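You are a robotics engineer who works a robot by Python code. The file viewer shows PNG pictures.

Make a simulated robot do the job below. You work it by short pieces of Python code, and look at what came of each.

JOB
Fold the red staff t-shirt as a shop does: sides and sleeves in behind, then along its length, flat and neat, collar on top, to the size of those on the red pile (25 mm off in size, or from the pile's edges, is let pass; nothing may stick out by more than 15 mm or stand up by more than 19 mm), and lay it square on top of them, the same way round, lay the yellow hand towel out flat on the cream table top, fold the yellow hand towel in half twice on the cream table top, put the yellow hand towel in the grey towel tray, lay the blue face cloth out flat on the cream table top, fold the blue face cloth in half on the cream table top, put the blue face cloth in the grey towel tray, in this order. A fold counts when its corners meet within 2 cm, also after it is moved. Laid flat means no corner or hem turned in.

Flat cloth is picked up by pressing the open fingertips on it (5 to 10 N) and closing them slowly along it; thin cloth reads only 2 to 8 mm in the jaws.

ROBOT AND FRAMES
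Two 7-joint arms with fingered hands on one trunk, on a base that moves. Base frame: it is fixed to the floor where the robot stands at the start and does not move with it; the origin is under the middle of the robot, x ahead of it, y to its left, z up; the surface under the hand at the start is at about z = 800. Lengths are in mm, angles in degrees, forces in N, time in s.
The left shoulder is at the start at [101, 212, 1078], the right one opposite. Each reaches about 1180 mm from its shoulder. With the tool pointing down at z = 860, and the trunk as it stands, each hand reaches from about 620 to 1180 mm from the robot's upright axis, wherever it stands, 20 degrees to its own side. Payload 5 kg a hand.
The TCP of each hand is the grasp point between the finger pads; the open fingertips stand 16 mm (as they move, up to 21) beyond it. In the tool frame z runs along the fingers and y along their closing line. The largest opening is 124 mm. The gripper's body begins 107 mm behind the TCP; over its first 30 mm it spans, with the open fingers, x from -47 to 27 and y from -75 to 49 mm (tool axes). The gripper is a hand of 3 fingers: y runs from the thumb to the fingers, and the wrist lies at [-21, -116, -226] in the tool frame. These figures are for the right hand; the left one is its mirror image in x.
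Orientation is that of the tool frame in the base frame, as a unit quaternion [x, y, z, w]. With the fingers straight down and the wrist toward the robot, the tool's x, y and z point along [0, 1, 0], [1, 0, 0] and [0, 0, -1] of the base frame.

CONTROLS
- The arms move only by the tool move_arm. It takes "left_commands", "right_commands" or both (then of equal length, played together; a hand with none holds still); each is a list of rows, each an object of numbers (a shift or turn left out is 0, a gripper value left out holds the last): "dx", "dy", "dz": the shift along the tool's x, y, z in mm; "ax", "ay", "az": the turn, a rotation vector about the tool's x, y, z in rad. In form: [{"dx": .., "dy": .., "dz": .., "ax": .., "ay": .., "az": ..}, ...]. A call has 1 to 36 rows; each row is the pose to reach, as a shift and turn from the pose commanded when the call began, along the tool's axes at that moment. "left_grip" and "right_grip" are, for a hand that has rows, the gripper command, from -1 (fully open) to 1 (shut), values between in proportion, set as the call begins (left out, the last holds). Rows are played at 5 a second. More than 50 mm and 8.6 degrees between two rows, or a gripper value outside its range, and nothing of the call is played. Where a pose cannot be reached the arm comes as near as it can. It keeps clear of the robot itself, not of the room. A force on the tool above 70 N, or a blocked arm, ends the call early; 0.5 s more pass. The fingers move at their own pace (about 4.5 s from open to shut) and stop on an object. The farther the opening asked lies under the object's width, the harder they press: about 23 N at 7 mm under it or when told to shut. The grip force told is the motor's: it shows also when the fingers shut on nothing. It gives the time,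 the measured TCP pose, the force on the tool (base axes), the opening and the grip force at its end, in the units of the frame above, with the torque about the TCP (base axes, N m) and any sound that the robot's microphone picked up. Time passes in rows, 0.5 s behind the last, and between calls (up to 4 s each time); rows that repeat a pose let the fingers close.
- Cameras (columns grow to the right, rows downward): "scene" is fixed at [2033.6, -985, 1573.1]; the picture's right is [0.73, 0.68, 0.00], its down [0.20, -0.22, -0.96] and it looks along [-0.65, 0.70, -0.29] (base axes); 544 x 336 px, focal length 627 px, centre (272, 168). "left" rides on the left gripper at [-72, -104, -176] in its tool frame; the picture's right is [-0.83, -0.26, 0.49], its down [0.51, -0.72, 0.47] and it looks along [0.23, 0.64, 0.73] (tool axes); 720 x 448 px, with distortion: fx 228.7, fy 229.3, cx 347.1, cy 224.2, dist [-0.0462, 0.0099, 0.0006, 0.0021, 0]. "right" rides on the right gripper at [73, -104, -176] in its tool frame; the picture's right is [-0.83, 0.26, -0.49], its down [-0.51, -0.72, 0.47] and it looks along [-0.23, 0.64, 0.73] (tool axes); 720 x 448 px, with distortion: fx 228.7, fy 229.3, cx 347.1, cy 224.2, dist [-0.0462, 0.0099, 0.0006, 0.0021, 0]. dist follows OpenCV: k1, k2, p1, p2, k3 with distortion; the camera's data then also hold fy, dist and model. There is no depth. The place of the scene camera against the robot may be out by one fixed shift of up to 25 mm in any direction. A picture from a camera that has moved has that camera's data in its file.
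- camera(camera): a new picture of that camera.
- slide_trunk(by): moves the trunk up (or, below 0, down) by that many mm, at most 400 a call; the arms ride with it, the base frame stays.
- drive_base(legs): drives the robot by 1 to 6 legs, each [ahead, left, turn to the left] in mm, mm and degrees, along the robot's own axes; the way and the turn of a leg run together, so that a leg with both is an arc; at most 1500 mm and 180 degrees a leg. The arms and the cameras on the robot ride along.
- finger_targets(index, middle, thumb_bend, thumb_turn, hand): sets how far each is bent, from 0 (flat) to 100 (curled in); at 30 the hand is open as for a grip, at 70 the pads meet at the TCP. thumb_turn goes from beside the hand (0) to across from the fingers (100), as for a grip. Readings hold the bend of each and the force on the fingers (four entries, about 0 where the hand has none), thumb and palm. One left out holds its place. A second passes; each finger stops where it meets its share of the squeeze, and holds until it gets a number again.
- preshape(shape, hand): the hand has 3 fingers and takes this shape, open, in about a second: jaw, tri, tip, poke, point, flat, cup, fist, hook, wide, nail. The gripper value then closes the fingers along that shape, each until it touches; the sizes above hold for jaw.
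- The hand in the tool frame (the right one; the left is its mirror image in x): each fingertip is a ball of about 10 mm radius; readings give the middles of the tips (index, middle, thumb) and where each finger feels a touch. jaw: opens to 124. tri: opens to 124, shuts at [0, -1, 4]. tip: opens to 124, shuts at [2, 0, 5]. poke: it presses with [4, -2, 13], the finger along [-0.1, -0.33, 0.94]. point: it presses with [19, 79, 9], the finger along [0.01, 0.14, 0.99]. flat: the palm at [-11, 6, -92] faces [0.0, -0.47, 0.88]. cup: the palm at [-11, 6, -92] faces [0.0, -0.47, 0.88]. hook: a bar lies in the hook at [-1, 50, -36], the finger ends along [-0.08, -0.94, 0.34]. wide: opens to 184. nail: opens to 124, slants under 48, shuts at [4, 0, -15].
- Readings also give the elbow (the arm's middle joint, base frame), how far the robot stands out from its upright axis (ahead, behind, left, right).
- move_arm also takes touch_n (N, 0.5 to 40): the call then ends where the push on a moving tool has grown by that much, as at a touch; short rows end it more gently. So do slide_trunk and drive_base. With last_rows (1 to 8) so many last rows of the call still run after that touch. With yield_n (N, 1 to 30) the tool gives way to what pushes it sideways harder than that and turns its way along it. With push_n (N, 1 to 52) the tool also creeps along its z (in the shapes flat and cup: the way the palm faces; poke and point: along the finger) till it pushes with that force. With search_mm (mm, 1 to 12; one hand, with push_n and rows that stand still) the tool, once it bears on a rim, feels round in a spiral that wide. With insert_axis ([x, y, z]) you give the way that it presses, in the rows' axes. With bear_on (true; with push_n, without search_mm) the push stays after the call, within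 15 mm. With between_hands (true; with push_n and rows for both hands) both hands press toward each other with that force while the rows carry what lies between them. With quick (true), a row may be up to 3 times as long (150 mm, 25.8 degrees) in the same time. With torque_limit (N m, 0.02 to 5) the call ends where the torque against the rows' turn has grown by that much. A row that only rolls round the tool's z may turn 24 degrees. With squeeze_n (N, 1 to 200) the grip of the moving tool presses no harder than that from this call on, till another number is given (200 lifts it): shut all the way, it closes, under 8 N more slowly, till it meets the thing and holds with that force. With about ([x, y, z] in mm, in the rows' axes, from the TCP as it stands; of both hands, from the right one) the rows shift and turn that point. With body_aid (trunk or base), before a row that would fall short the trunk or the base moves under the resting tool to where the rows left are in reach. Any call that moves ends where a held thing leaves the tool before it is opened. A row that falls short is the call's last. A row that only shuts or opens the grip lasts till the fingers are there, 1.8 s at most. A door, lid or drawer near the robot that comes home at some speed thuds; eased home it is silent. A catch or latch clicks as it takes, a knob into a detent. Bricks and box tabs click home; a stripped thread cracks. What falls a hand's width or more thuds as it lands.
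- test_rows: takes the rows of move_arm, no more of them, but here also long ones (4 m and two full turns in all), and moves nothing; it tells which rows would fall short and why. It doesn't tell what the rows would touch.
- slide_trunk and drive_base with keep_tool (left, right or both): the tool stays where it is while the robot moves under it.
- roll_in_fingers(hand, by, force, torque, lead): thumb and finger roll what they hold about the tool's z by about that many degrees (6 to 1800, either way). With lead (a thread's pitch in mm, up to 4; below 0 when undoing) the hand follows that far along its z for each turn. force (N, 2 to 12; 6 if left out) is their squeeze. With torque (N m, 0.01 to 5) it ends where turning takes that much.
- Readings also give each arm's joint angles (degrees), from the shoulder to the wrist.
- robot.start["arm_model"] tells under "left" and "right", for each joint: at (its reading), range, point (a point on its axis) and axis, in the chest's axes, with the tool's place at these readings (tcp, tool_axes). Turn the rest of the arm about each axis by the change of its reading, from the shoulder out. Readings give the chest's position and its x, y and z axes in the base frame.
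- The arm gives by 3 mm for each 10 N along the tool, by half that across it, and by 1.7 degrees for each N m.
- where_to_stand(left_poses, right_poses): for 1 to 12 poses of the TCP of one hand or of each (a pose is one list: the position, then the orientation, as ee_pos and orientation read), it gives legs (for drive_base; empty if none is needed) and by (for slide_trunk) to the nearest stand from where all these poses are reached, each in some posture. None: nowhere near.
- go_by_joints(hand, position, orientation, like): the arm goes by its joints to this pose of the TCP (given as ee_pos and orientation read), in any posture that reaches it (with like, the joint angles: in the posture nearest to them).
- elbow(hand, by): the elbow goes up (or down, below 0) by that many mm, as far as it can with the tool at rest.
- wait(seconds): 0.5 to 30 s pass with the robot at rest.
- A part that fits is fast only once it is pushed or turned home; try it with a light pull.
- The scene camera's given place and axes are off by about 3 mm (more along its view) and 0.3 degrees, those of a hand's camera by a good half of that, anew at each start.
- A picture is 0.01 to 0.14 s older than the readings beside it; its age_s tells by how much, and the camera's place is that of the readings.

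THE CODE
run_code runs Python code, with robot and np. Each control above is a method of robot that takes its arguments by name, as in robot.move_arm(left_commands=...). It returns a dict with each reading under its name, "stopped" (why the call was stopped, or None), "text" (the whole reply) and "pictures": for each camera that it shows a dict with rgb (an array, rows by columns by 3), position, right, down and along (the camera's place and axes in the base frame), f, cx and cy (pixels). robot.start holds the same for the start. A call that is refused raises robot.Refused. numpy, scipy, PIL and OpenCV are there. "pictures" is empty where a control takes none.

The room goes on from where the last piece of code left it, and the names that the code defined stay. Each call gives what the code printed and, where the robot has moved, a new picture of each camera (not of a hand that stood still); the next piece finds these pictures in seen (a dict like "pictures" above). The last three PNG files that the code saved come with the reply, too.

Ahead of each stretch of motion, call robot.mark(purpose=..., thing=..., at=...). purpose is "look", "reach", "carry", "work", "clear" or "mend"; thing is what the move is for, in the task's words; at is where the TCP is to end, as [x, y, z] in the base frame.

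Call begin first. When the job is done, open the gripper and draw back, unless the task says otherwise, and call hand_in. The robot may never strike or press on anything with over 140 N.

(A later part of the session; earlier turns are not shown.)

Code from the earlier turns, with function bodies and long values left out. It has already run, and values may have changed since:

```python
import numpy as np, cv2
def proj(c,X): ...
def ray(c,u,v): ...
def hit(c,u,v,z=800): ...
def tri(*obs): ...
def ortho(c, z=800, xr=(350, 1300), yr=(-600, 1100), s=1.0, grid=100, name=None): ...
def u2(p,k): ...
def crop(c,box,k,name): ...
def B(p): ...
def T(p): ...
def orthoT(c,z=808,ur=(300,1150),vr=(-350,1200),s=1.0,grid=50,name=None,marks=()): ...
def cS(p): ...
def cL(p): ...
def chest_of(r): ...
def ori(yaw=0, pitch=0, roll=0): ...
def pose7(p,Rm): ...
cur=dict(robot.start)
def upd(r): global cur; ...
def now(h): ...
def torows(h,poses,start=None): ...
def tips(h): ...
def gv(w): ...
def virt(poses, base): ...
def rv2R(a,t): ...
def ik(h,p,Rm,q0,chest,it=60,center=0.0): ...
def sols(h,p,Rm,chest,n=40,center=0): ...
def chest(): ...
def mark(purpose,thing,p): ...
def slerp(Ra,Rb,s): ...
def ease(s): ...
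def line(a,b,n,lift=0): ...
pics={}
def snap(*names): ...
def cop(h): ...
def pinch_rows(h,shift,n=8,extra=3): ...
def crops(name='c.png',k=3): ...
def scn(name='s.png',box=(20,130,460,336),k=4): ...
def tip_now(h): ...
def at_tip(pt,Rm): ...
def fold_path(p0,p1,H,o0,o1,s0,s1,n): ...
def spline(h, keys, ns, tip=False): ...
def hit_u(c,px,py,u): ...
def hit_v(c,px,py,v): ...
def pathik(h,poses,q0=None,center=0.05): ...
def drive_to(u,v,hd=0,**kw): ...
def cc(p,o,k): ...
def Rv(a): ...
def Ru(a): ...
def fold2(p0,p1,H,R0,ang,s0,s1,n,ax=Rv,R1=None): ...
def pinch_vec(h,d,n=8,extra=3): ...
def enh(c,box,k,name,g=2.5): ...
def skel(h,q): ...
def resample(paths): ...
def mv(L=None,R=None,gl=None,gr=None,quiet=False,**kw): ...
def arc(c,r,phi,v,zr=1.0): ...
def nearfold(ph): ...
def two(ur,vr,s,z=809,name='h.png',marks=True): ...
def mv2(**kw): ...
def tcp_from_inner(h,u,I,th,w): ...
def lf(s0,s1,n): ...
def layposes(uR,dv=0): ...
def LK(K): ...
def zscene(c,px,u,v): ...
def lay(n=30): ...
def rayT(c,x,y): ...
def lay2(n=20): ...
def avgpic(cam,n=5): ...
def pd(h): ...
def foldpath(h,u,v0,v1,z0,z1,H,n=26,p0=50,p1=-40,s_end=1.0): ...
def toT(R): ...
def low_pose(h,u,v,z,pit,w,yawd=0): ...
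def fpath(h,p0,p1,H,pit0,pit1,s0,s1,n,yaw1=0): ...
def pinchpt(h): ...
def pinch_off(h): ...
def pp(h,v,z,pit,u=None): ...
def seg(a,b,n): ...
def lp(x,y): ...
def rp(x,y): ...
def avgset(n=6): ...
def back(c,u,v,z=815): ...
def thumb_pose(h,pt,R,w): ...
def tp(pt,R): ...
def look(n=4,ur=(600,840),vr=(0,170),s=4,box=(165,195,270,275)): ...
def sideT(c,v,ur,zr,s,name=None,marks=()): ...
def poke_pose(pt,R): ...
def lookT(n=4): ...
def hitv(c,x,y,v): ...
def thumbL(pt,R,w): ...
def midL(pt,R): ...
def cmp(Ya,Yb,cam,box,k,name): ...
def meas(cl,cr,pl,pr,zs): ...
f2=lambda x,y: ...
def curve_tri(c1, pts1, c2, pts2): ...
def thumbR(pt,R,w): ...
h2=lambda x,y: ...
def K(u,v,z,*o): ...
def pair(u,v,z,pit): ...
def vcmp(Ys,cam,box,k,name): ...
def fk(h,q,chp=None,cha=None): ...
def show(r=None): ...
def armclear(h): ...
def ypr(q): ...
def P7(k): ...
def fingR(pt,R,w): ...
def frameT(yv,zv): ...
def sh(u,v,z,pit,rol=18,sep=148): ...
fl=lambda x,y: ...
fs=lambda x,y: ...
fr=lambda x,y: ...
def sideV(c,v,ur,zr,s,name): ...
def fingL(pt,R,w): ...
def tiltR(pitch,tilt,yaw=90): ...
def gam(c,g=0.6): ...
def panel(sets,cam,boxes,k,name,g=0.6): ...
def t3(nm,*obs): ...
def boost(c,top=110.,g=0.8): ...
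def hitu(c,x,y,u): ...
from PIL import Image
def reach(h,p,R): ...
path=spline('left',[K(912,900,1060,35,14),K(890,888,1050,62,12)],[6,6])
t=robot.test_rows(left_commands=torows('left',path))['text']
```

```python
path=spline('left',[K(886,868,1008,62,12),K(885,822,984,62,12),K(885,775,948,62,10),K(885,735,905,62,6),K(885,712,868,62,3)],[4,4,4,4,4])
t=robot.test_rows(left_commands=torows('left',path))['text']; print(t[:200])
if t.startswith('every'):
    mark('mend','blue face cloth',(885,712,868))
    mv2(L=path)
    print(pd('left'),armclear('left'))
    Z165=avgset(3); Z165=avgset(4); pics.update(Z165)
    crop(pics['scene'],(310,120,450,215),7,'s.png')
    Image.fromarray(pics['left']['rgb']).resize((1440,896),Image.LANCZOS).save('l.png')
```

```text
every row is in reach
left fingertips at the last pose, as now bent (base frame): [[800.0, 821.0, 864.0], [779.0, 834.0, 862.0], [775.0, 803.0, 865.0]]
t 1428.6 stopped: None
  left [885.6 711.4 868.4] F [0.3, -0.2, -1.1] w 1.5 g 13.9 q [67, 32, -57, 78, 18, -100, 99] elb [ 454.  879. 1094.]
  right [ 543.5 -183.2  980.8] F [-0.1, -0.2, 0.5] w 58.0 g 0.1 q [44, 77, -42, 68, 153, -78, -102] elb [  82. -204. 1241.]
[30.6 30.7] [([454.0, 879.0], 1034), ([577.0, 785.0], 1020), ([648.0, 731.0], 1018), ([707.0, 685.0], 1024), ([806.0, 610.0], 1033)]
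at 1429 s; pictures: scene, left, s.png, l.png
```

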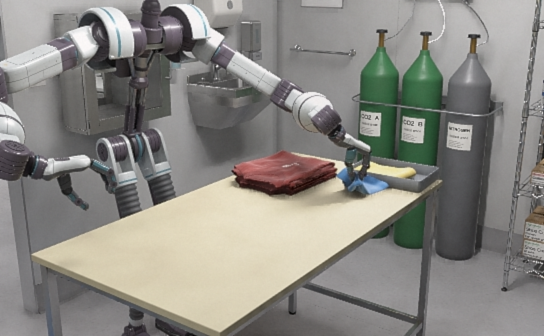

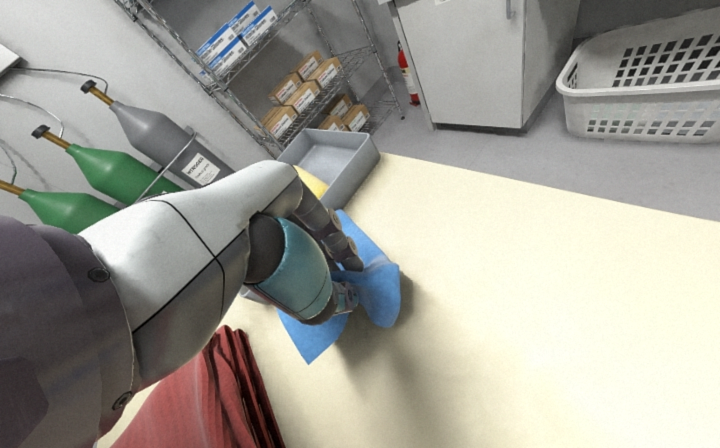

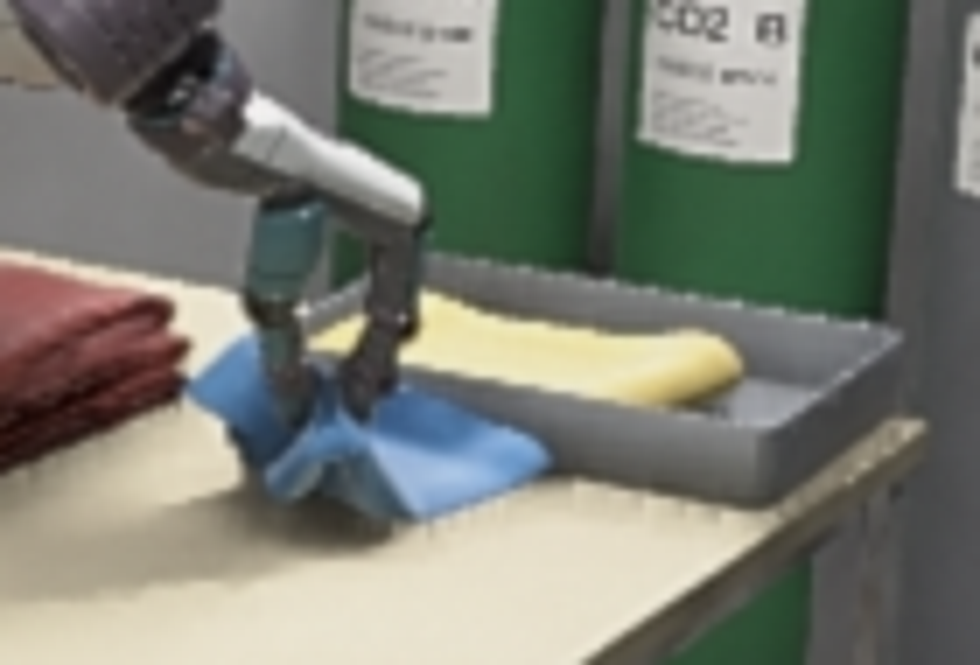

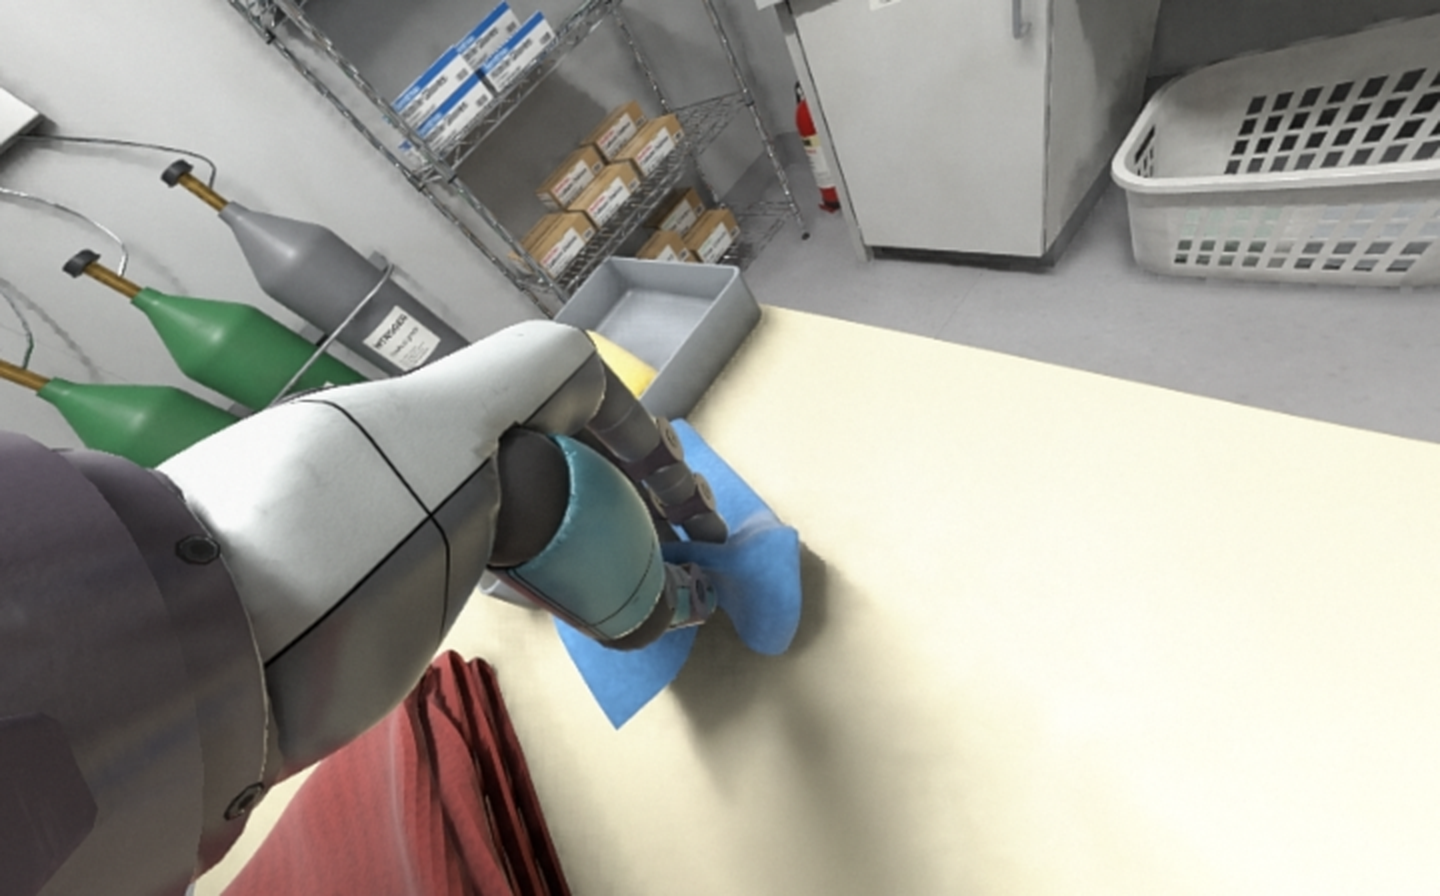

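```python
path=spline('left',[K(882,660,868,62,2),K(880,628,864,62,1),K(880,645,834,62,1)],[4,3,5])
t=robot.test_rows(left_commands=torows('left',path))['text']; print(t[:200])
if t.startswith('every'):
    mark('mend','blue face cloth',(880,647,824))
    mv2(L=path,quiet=True)
    r=mv(L=seg(now('left'),np.array([880,648,818.]),5),touch_n=2.5)
    print(pd('left'),armclear('left'))
    Z166=avgset(4); pics.update(Z166)
    crop(pics['scene'],(300,130,440,225),7,'s.png')
    crop(pics['left'],(230,170,470,400),4,'l.png')
```

```text
every row is in reach
left fingertips at the last pose, as now bent (base frame): [[802.0, 753.0, 830.0], [781.0, 766.0, 828.0], [778.0, 736.0, 830.0]]
t 1432.7 stopped: stopped in row 3 (left hand): the force on the tool changed by as much as was asked; the commanded pose now lies on the row's line, as far along as the tool got
  left [879.5 645.7 834.6] F [0.3, -0.1, 1.9] w 1.7 g 13.7 q [67, 26, -59, 74, 17, -100, 102] elb [ 465.  832. 1078.]
  right [ 543.2 -183.1  980.8] F [0.2, 0.1, 0.7] w 58.0 g 0.1 q [44, 77, -42, 68, 153, -78, -102] elb [  83. -204. 1241.]
!! stopped in row 3 (left hand): the force on the tool changed by as much as was asked; the commanded pose now lies on the row's line, as far along as the tool got []
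[31.4 31.5] [([464.0, 832.0], 1018), ([584.0, 733.0], 999), ([652.0, 677.0], 995), ([710.0, 629.0], 999), ([805.0, 550.0], 1003)]
at 1433 s; pictures: scene, left, s.png, l.png
```

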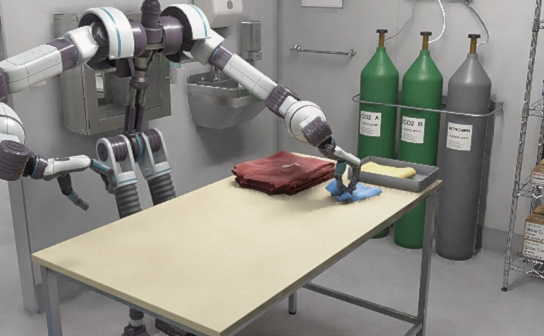

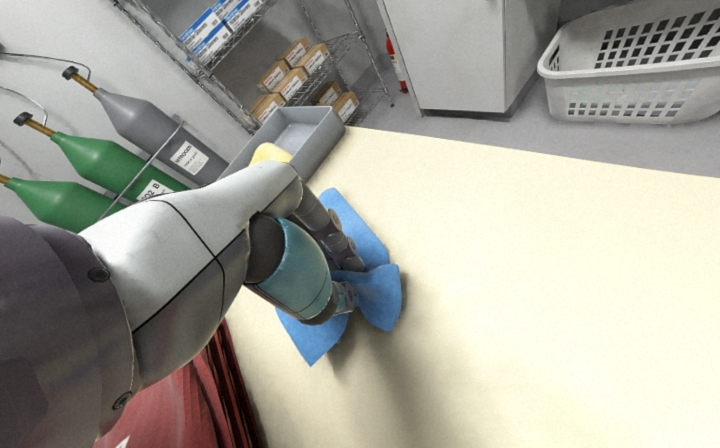

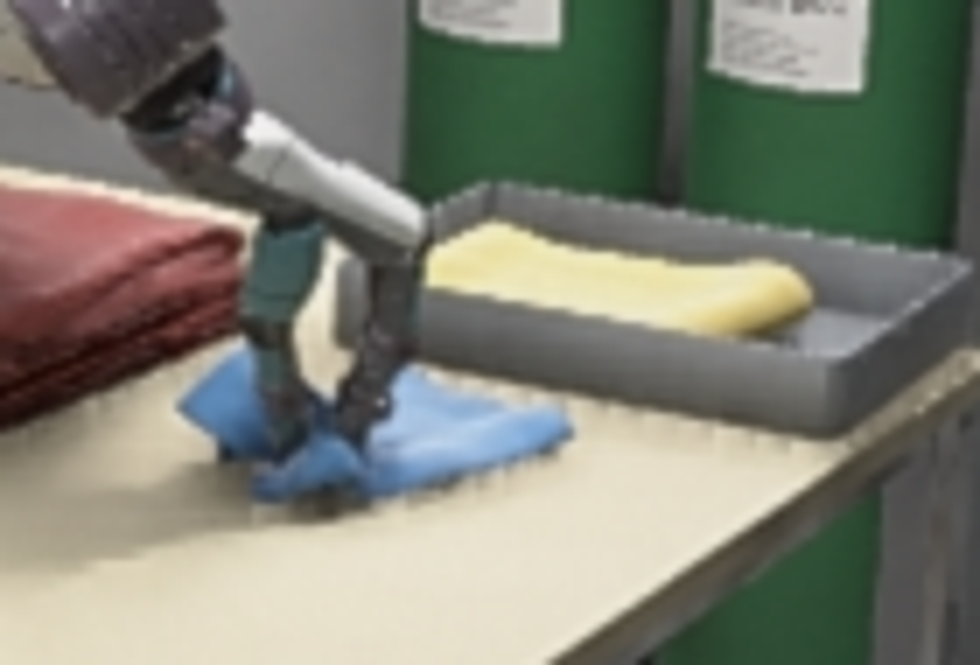

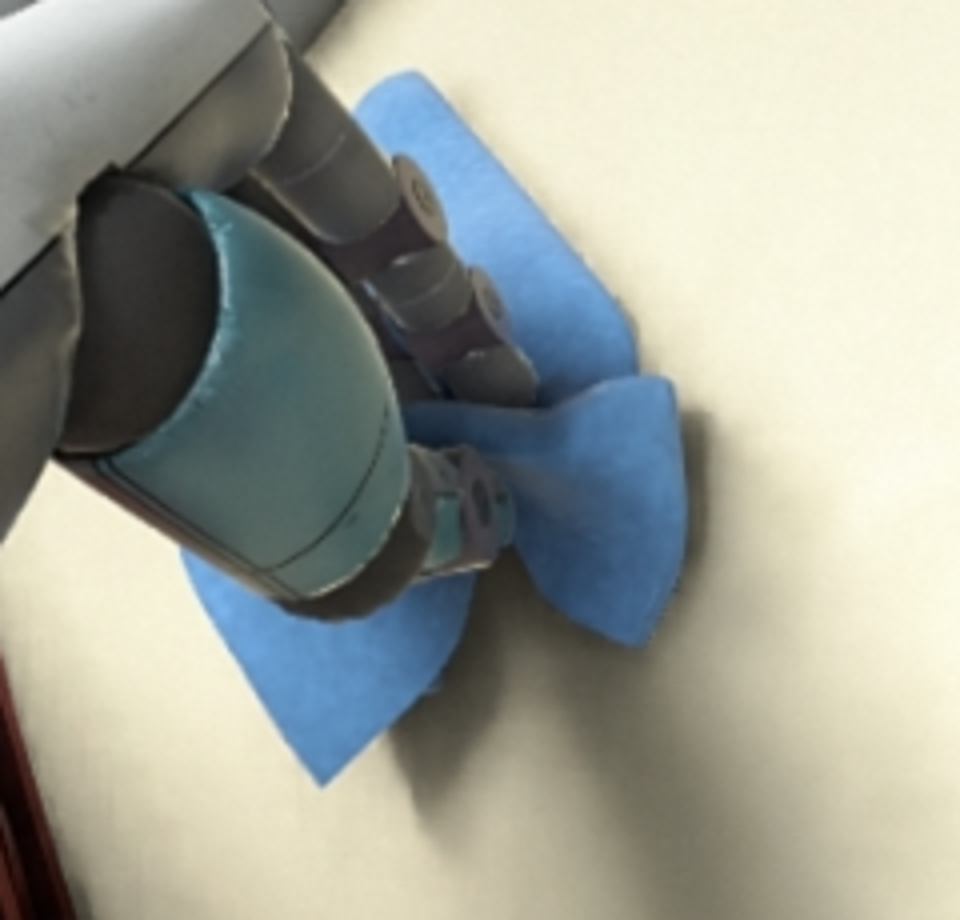

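```python
mark('clear','blue face cloth',(872,660,920))
mv2(L=seg(now('left'),np.array([880,650,858.]),3),quiet=True)
mv2(L=[now('left')]*2+spline('left',[K(880,660,860,62,1)],[8]),gl=gv(62),quiet=True)
mv2(L=spline('left',[K(874,660,915,62,1)],[4]))
Z167=avgset(4); pics.update(Z167)
crop(pics['scene'],(300,130,440,225),7,'s.png')
crop(pics['left'],(230,170,470,440),4,'l.png')
orthoT(pics['left'],z=812,ur=(740,980),vr=(540,860),s=3,name='o.png')
```

```text
t 1438.1 stopped: None
  left [874.6 660.3 915.9] F [0.4, -0.2, -1.3] w 61.8 g 0.1 q [69, 30, -56, 81, 20, -106, 100] elb [ 470.  859. 1104.]
  right [ 543.4 -183.1  980.6] F [0.0, -0.1, 0.5] w 58.0 g 0.2 q [44, 77, -42, 68, 153, -78, -102] elb [  83. -204. 1241.]
at 1438 s; pictures: scene, left, s.png, l.png, o.png
```

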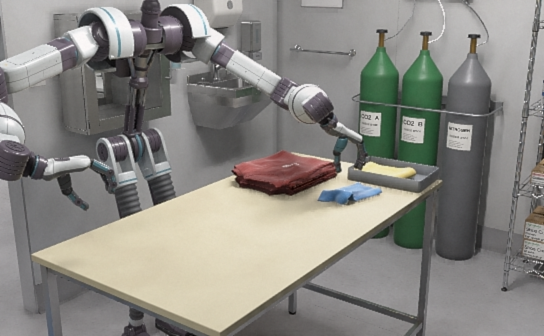

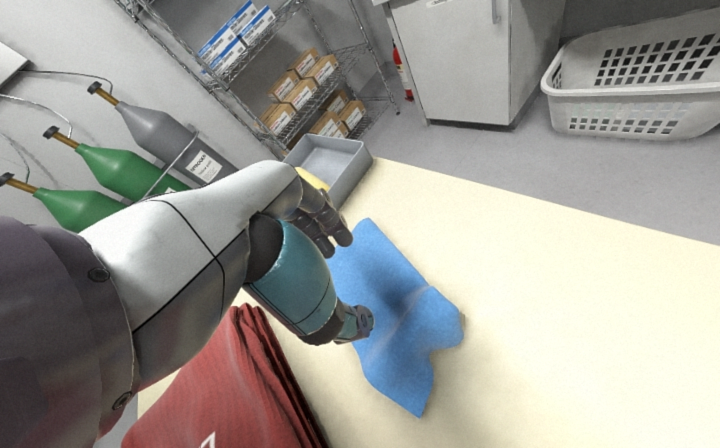

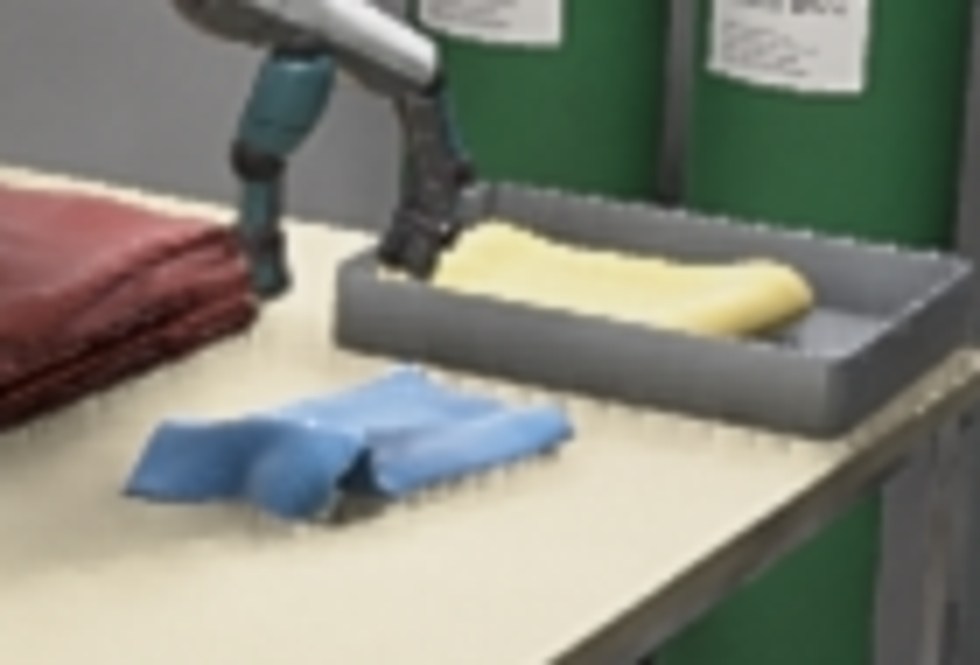

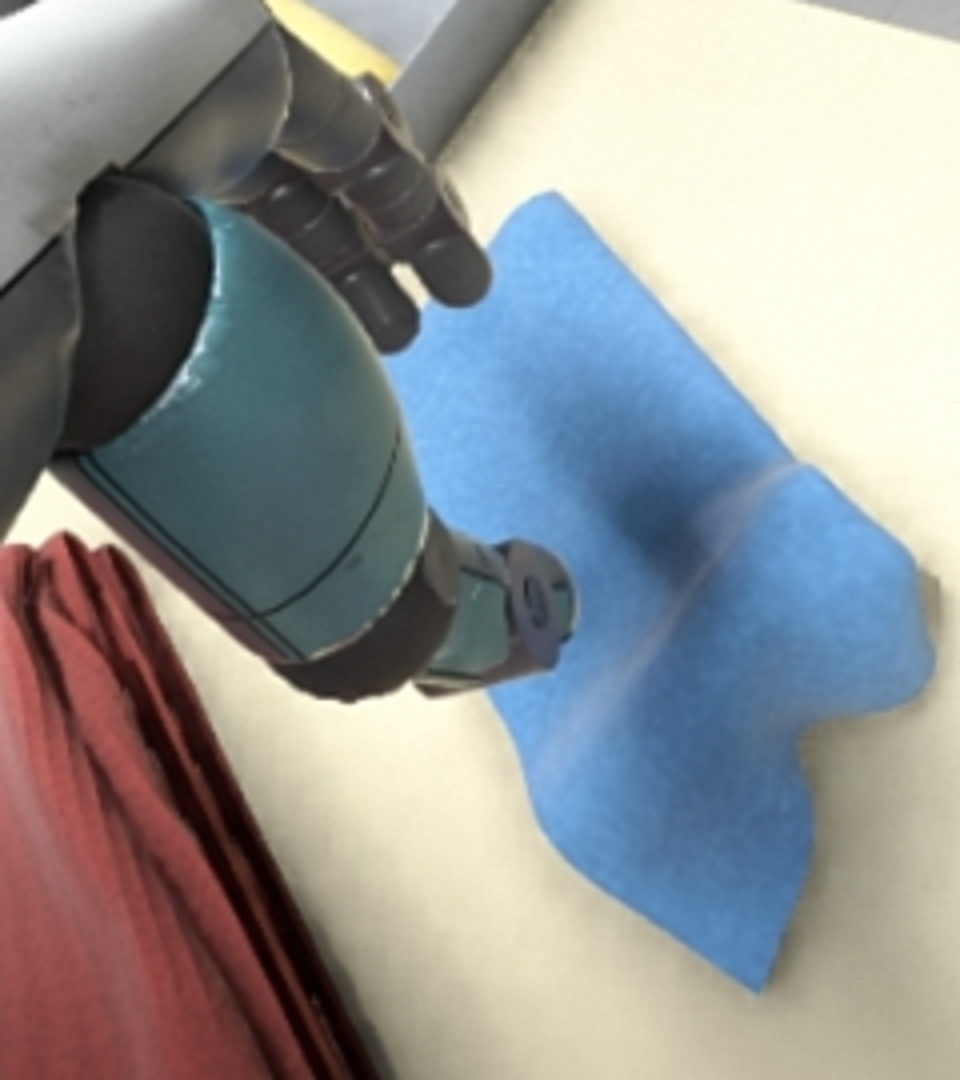

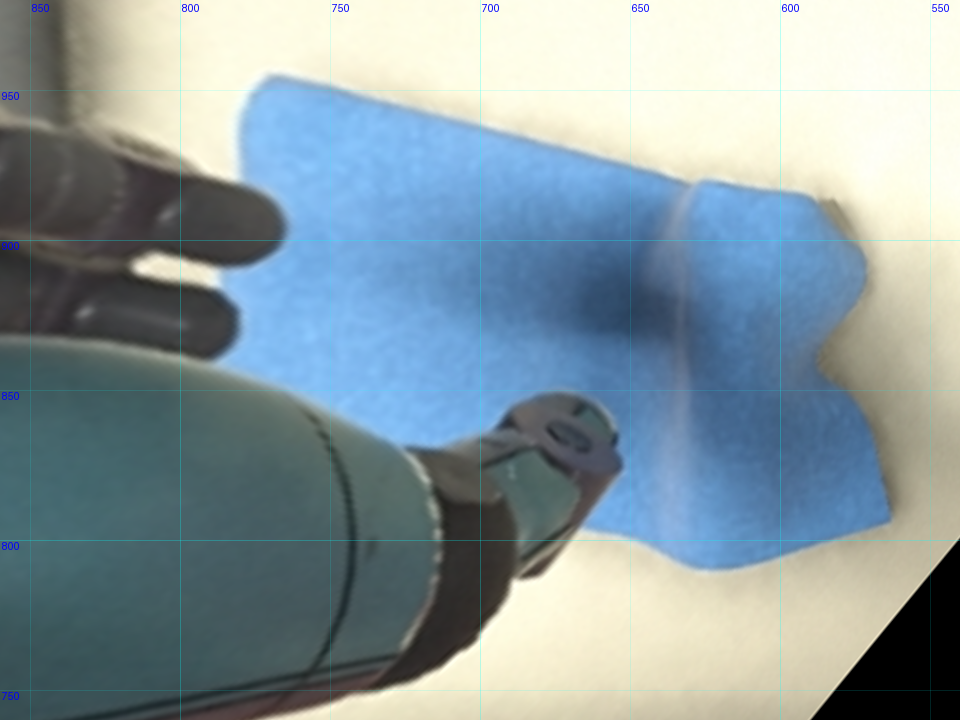

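```python
print(T(hit(pics['scene'],358.6,182.9,812)).round(), T(hit(pics['scene'],318,200.5,806)).round())
R_=ori(84,3); w=80
p,_=thumbL((826,581,818),R_,w); print(p.round(1))
path=spline('left',[(p+[8,6,45],ori(78,3)),(p+[0,0,14],R_)],[4,3])
t=robot.test_rows(left_commands=torows('left',path+[(p,R_)]))['text']; print(t[:200])
if t.startswith('every'):
    mark('mend','blue face cloth',p)
    mv2(L=path,gl=gv(w))
    print(armclear('left'),tips('left').round())
    Z168=avgset(4); pics.update(Z168)
    crop(pics['scene'],(300,130,440,225),7,'s.png')
    crop(pics['left'],(230,170,470,440),4,'l.png')
```

```text
[833. 807. 812.] [801. 563. 806.]
[830.5 631.7 825.3]
every row is in reach
left fingertips at the last pose, as now bent (base frame): [[753.0, 772.0, 823.0], [728.0, 771.0, 822.0], [746.0, 688.0, 820.0]]
t 1439.9 stopped: None
  left [829.9 631.5 839.4] F [0.3, -0.1, -0.9] w 77.3 g 0.1 q [67, 24, -60, 74, 21, -115, 123] elb [ 471.  808. 1075.]
  right [ 543.4 -183.1  980.8] F [0.0, 0.1, 0.7] w 58.0 g 0.0 q [44, 77, -42, 68, 153, -78, -102] elb [  83. -203. 1241.]
[([471.0, 809.0], 1015), ([584.0, 703.0], 998), ([649.0, 643.0], 994), ([705.0, 592.0], 998), ([796.0, 508.0], 1004)] [[844. 680. 836.]
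 [819. 682. 837.]
 [825. 581. 834.]]
at 1440 s; pictures: scene, left, s.png, l.png
```

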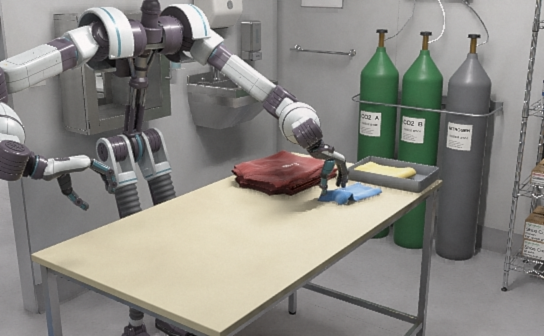

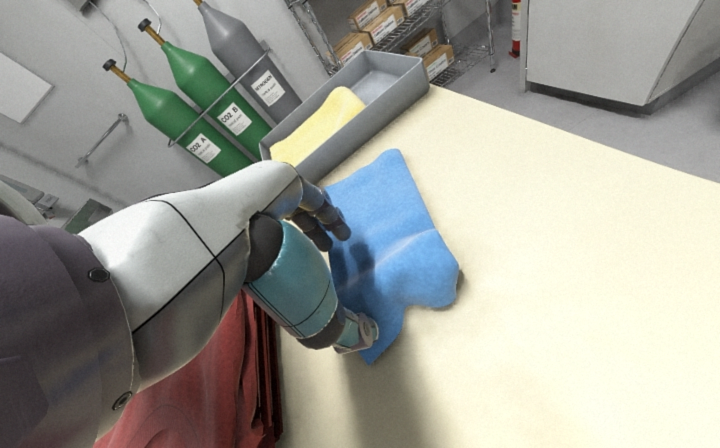

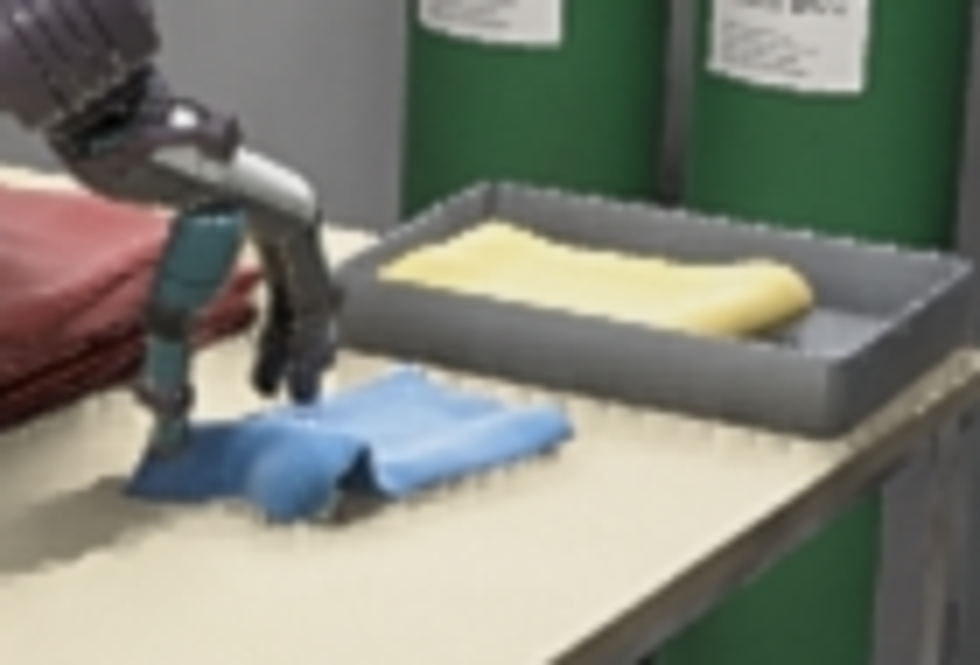

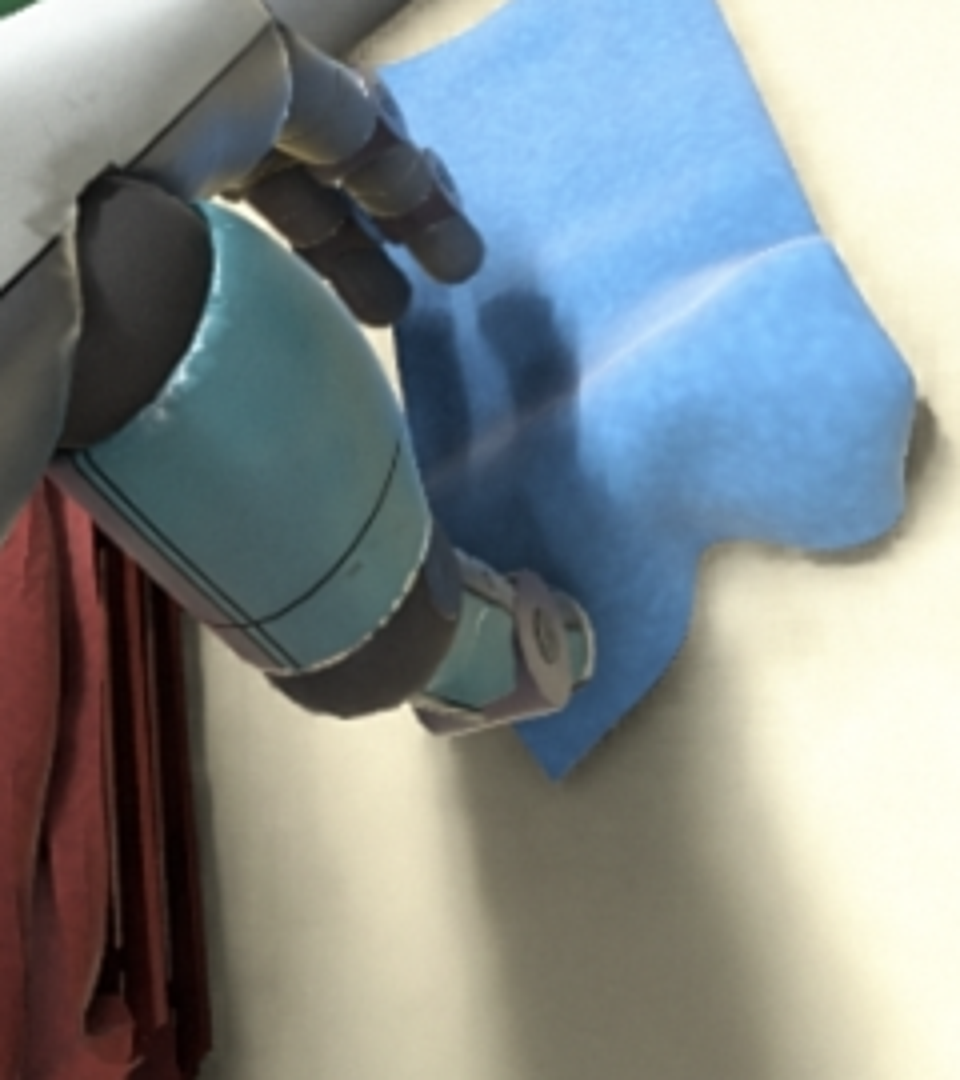

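```python
r=mv(L=seg(now('left'),np.array([835,630,817.]),5),touch_n=2.5)
print(tips('left').round(), cur.get('left_force on the fingers'))
print([k for k in cur if k.startswith('left')])
```

```text
t 1441.5 stopped: stopped in row 5 (left hand): the force on the tool changed by as much as was asked; the commanded pose now lies on the row's line, as far along as the tool got
  left [834.6 629.8 822.2] F [-0.1, -0.3, 1.2] w 77.3 g 0.0 q [67, 22, -60, 71, 20, -113, 123] elb [ 470.  801. 1070.]
  right [ 543.3 -183.   980.6] F [0.0, -0.2, 0.5] w 58.0 g 0.0 q [44, 77, -42, 68, 153, -78, -102] elb [  83. -203. 1241.]
!! stopped in row 5 (left hand): the force on the tool changed by as much as was asked; the commanded pose now lies on the row's line, as far along as the tool got []
[[849. 678. 819.]
 [824. 682. 819.]
 [829. 579. 816.]] None
['left_ee_pos', 'left_orientation', 'left_contact_force', 'left_moment', 'left_gripper_width', 'left_grip_force', 'left_shape', 'left_bend', 'left_finger forces', 'left_fingertips', 'left_joint angles', 'left_elbow', "left joints allow a turn about the tool's z of", 'left_mean force', 'left_touch', 'left_still pressing with', 'left hand out of reach, approached as far as the arm can']
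at 1442 s; pictures: scene, left
```

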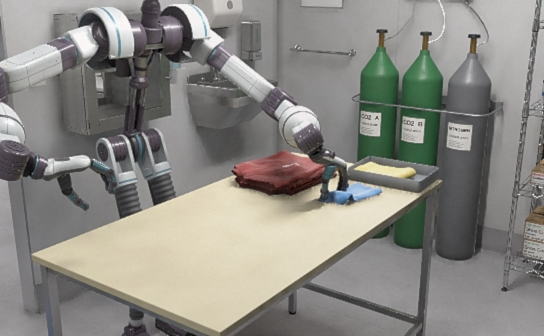

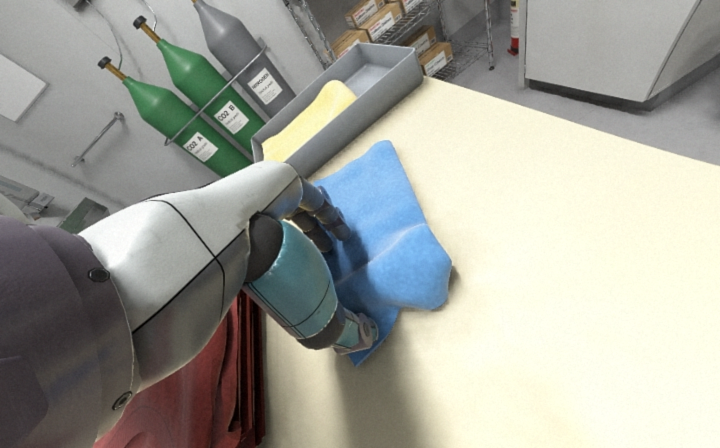

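```python
print(cur['left_finger forces'])
mv2(L=[now('left')]*10,gl=gv(114),push_n=4)
print(tips('left').round(),cur['left_finger forces'])
Z169=avgset(4); pics.update(Z169)
crop(pics['scene'],(300,130,440,225),7,'s.png')
crop(pics['left'],(270,120,510,400),4,'l.png')
```

```text
[0.0, 0.1, 0.1, 0.1, 0.1, 0.0]
t 1444.5 stopped: None
  left [834.1 630.1 820.6] F [0.5, 0.4, 2.9] w 109.1 g 0.3 q [66, 22, -60, 71, 20, -113, 123] elb [ 469.  801. 1069.]
  right [ 543.2 -183.1  981. ] F [0.1, 0.0, 0.4] w 58.0 g 0.1 q [44, 77, -42, 68, 153, -78, -102] elb [  83. -204. 1241.]
[[850. 692. 818.]
 [826. 701. 819.]
 [828. 568. 814.]] [0.0, 0.0, 0.0, 0.1, 0.0, 0.0]
at 1445 s; pictures: scene, left, s.png, l.png
```

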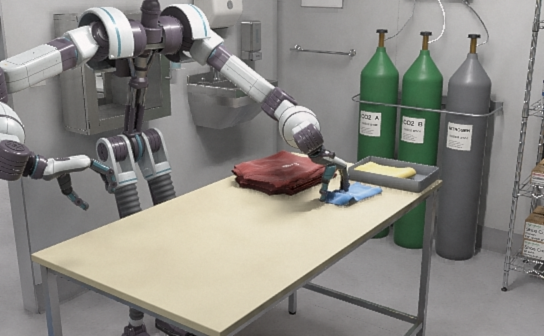

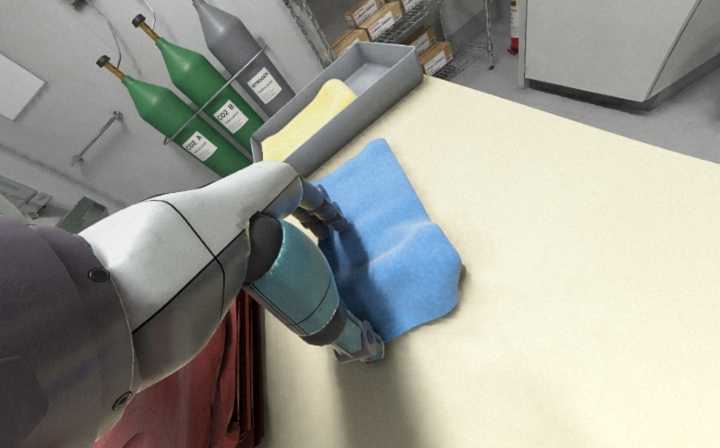

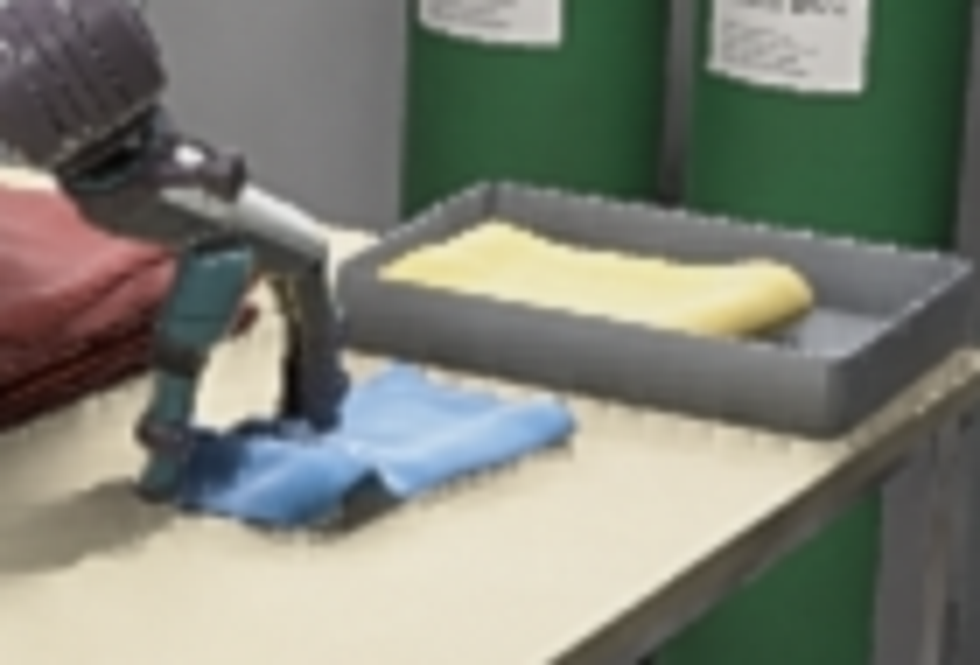

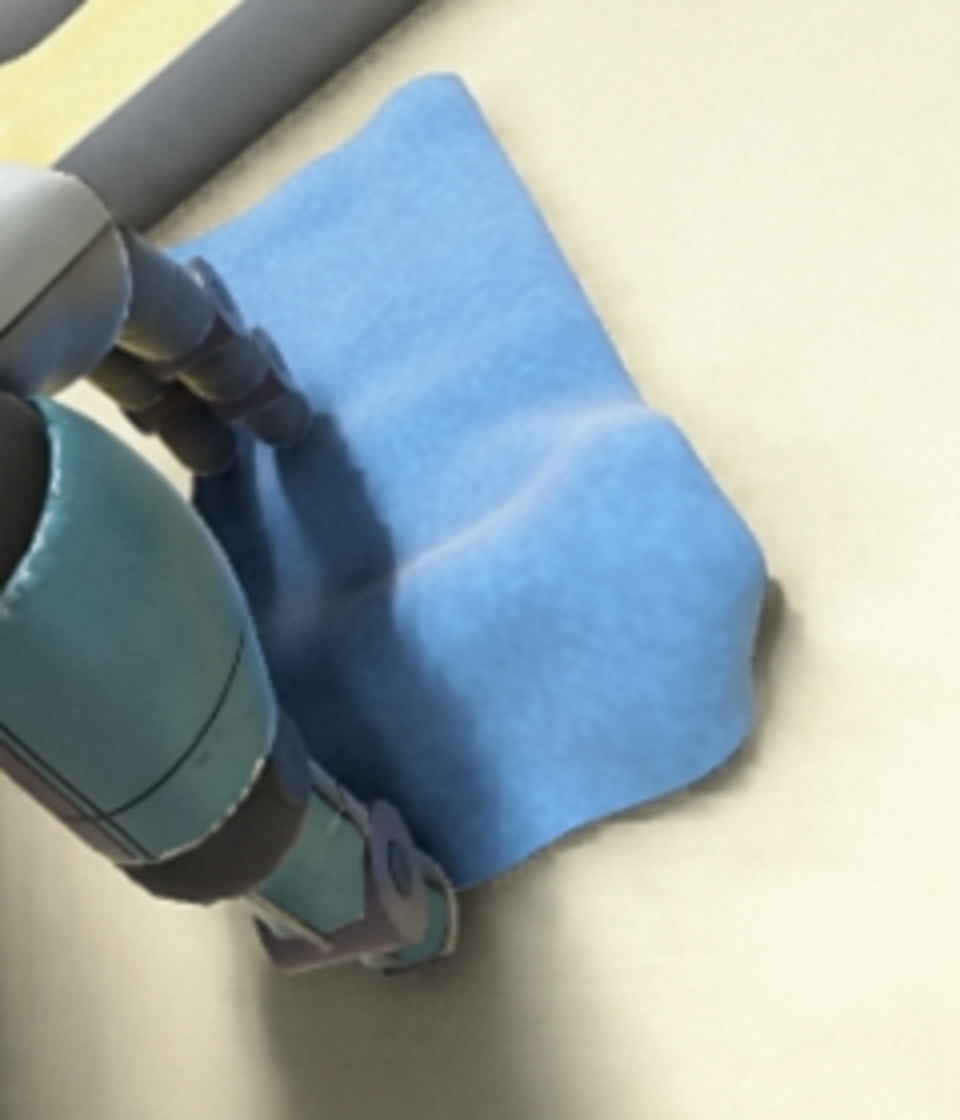

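```python
mark('clear','blue face cloth',(815,680,900))
path=spline('left',[K(834,630,850,84,3),K(812,672,895,72,5)],[3,4])
mv2(L=path[:3],quiet=True); mv2(L=path[3:],gl=gv(90))
Z170=avgset(4); pics.update(Z170)
crop(pics['scene'],(300,130,440,225),7,'s.png')
crop(pics['left'],(270,150,510,440),4,'l.png')
orthoT(pics['left'],z=812,ur=(740,980),vr=(520,860),s=3,name='o.png')
```

```text
t 1447.0 stopped: None
  left [811.4 672.5 894.3] F [0.4, -0.3, -0.9] w 90.2 g 0.1 q [71, 34, -67, 88, 26, -114, 118] elb [ 464.  890. 1120.]
  right [ 543.4 -183.2  980.8] F [0.0, -0.1, 0.4] w 58.0 g 0.1 q [44, 77, -42, 68, 153, -78, -103] elb [  82. -204. 1241.]
at 1447 s; pictures: scene, left, s.png, l.png, o.png
```

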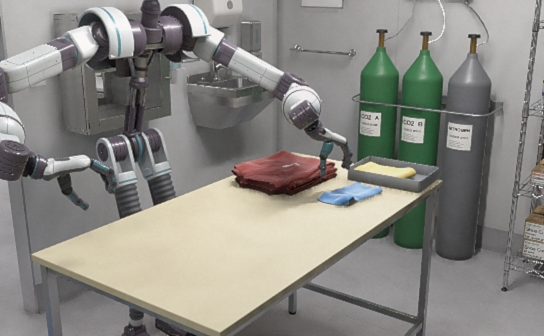

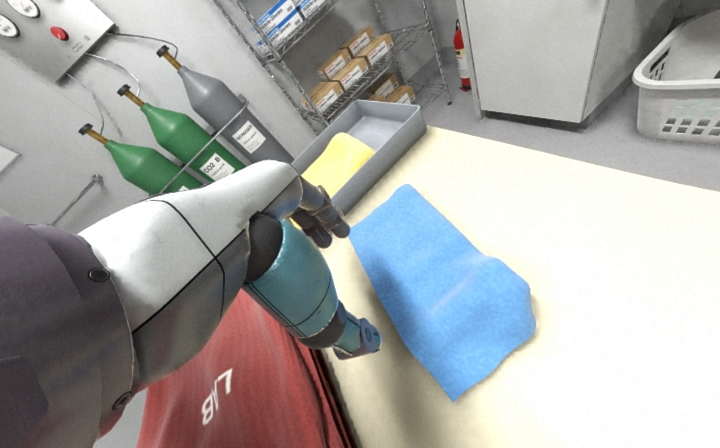

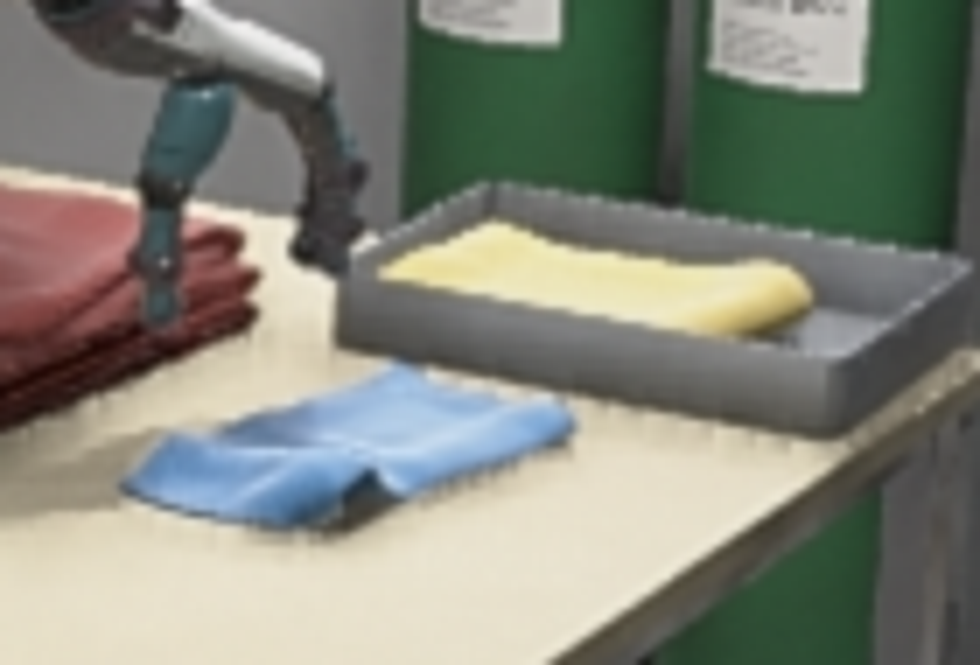

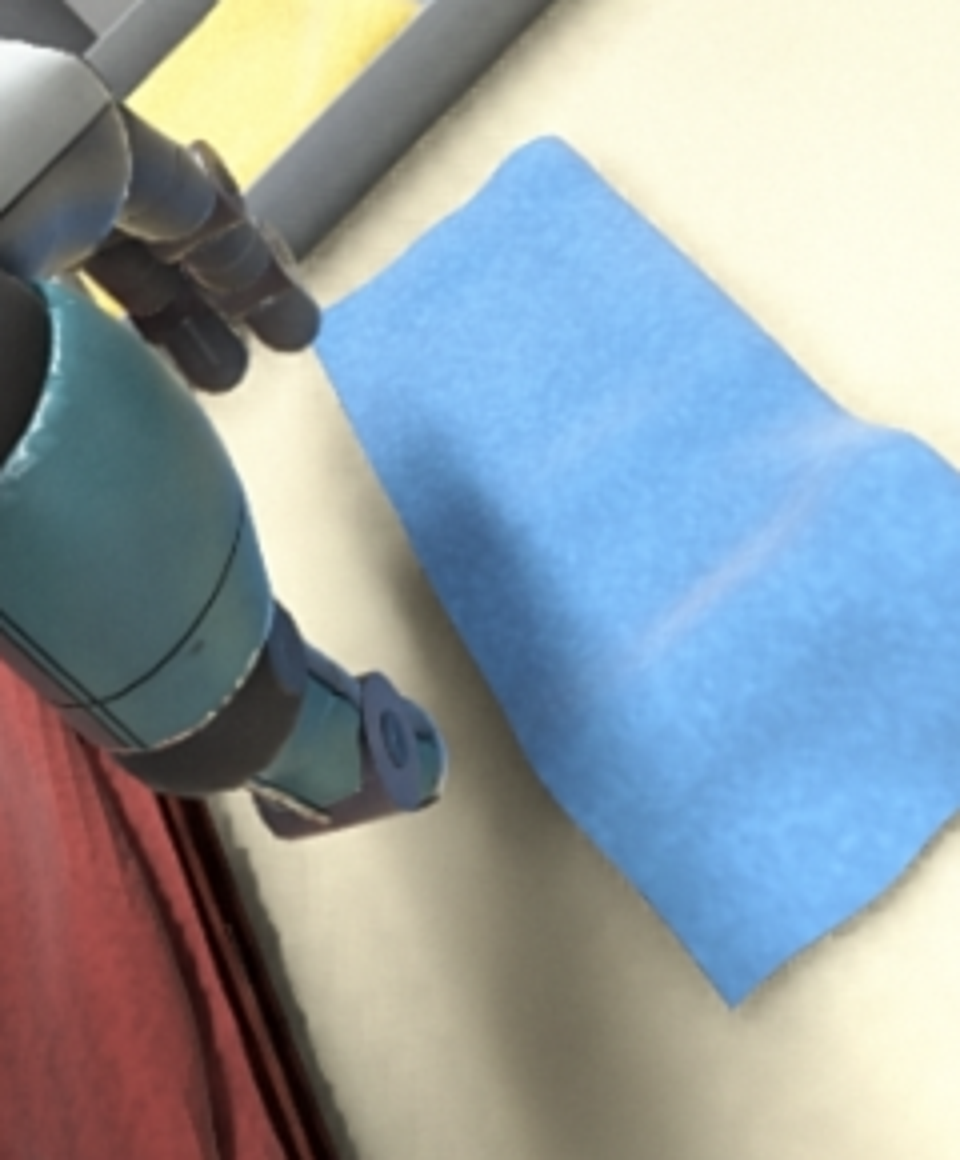

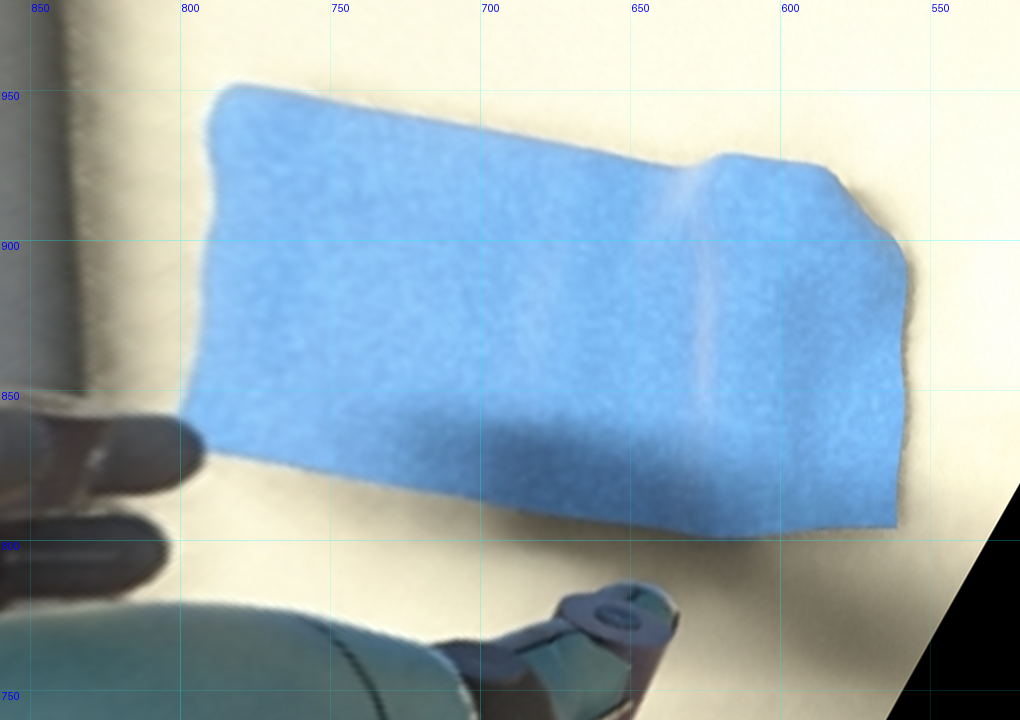

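```python
R_=ori(80,1); w=58
p,_=fingL((878,771,820),R_,w); print(p.round(1))
path=spline('left',[(p+[-12,-10,45],ori(78,2)),(p+[0,0,12],R_)],[4,3])
t=robot.test_rows(left_commands=torows('left',path+[(p,R_)]))['text']; print(t[:200])
if t.startswith('every'):
    mark('reach','blue face cloth',p)
    mv2(L=path,gl=gv(w))
    print(armclear('left'),tips('left').round())
    Z171=avgset(4); pics.update(Z171)
    tp=tips('left')
    orthoT(pics['left'],z=812,ur=(780,980),vr=(620,860),s=4,name='o.png',marks=[tuple(x[:2]) for x in tp])
```

```text
[874.6 731.6 824.1]
every row is in reach
left fingertips at the last pose, as now bent (base frame): [[788.0, 888.0, 821.0], [764.0, 891.0, 821.0], [774.0, 778.0, 819.0]]
t 1448.9 stopped: None
  left [875.3 731.4 836.4] F [0.2, 0.1, -0.8] w 58.3 g 0.1 q [71, 31, -65, 70, 27, -103, 116] elb [ 472.  868. 1114.]
  right [ 543.3 -183.1  981.2] F [0.0, 0.1, 0.5] w 58.0 g 0.1 q [44, 77, -42, 68, 153, -78, -102] elb [  82. -204. 1242.]
[([472.0, 867.0], 1054), ([598.0, 779.0], 1023), ([671.0, 729.0], 1012), ([732.0, 686.0], 1010), ([833.0, 616.0], 1004)] [[890. 767. 833.]
 [867. 772. 832.]
 [868. 692. 832.]]
at 1449 s; pictures: scene, left, o.png
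```

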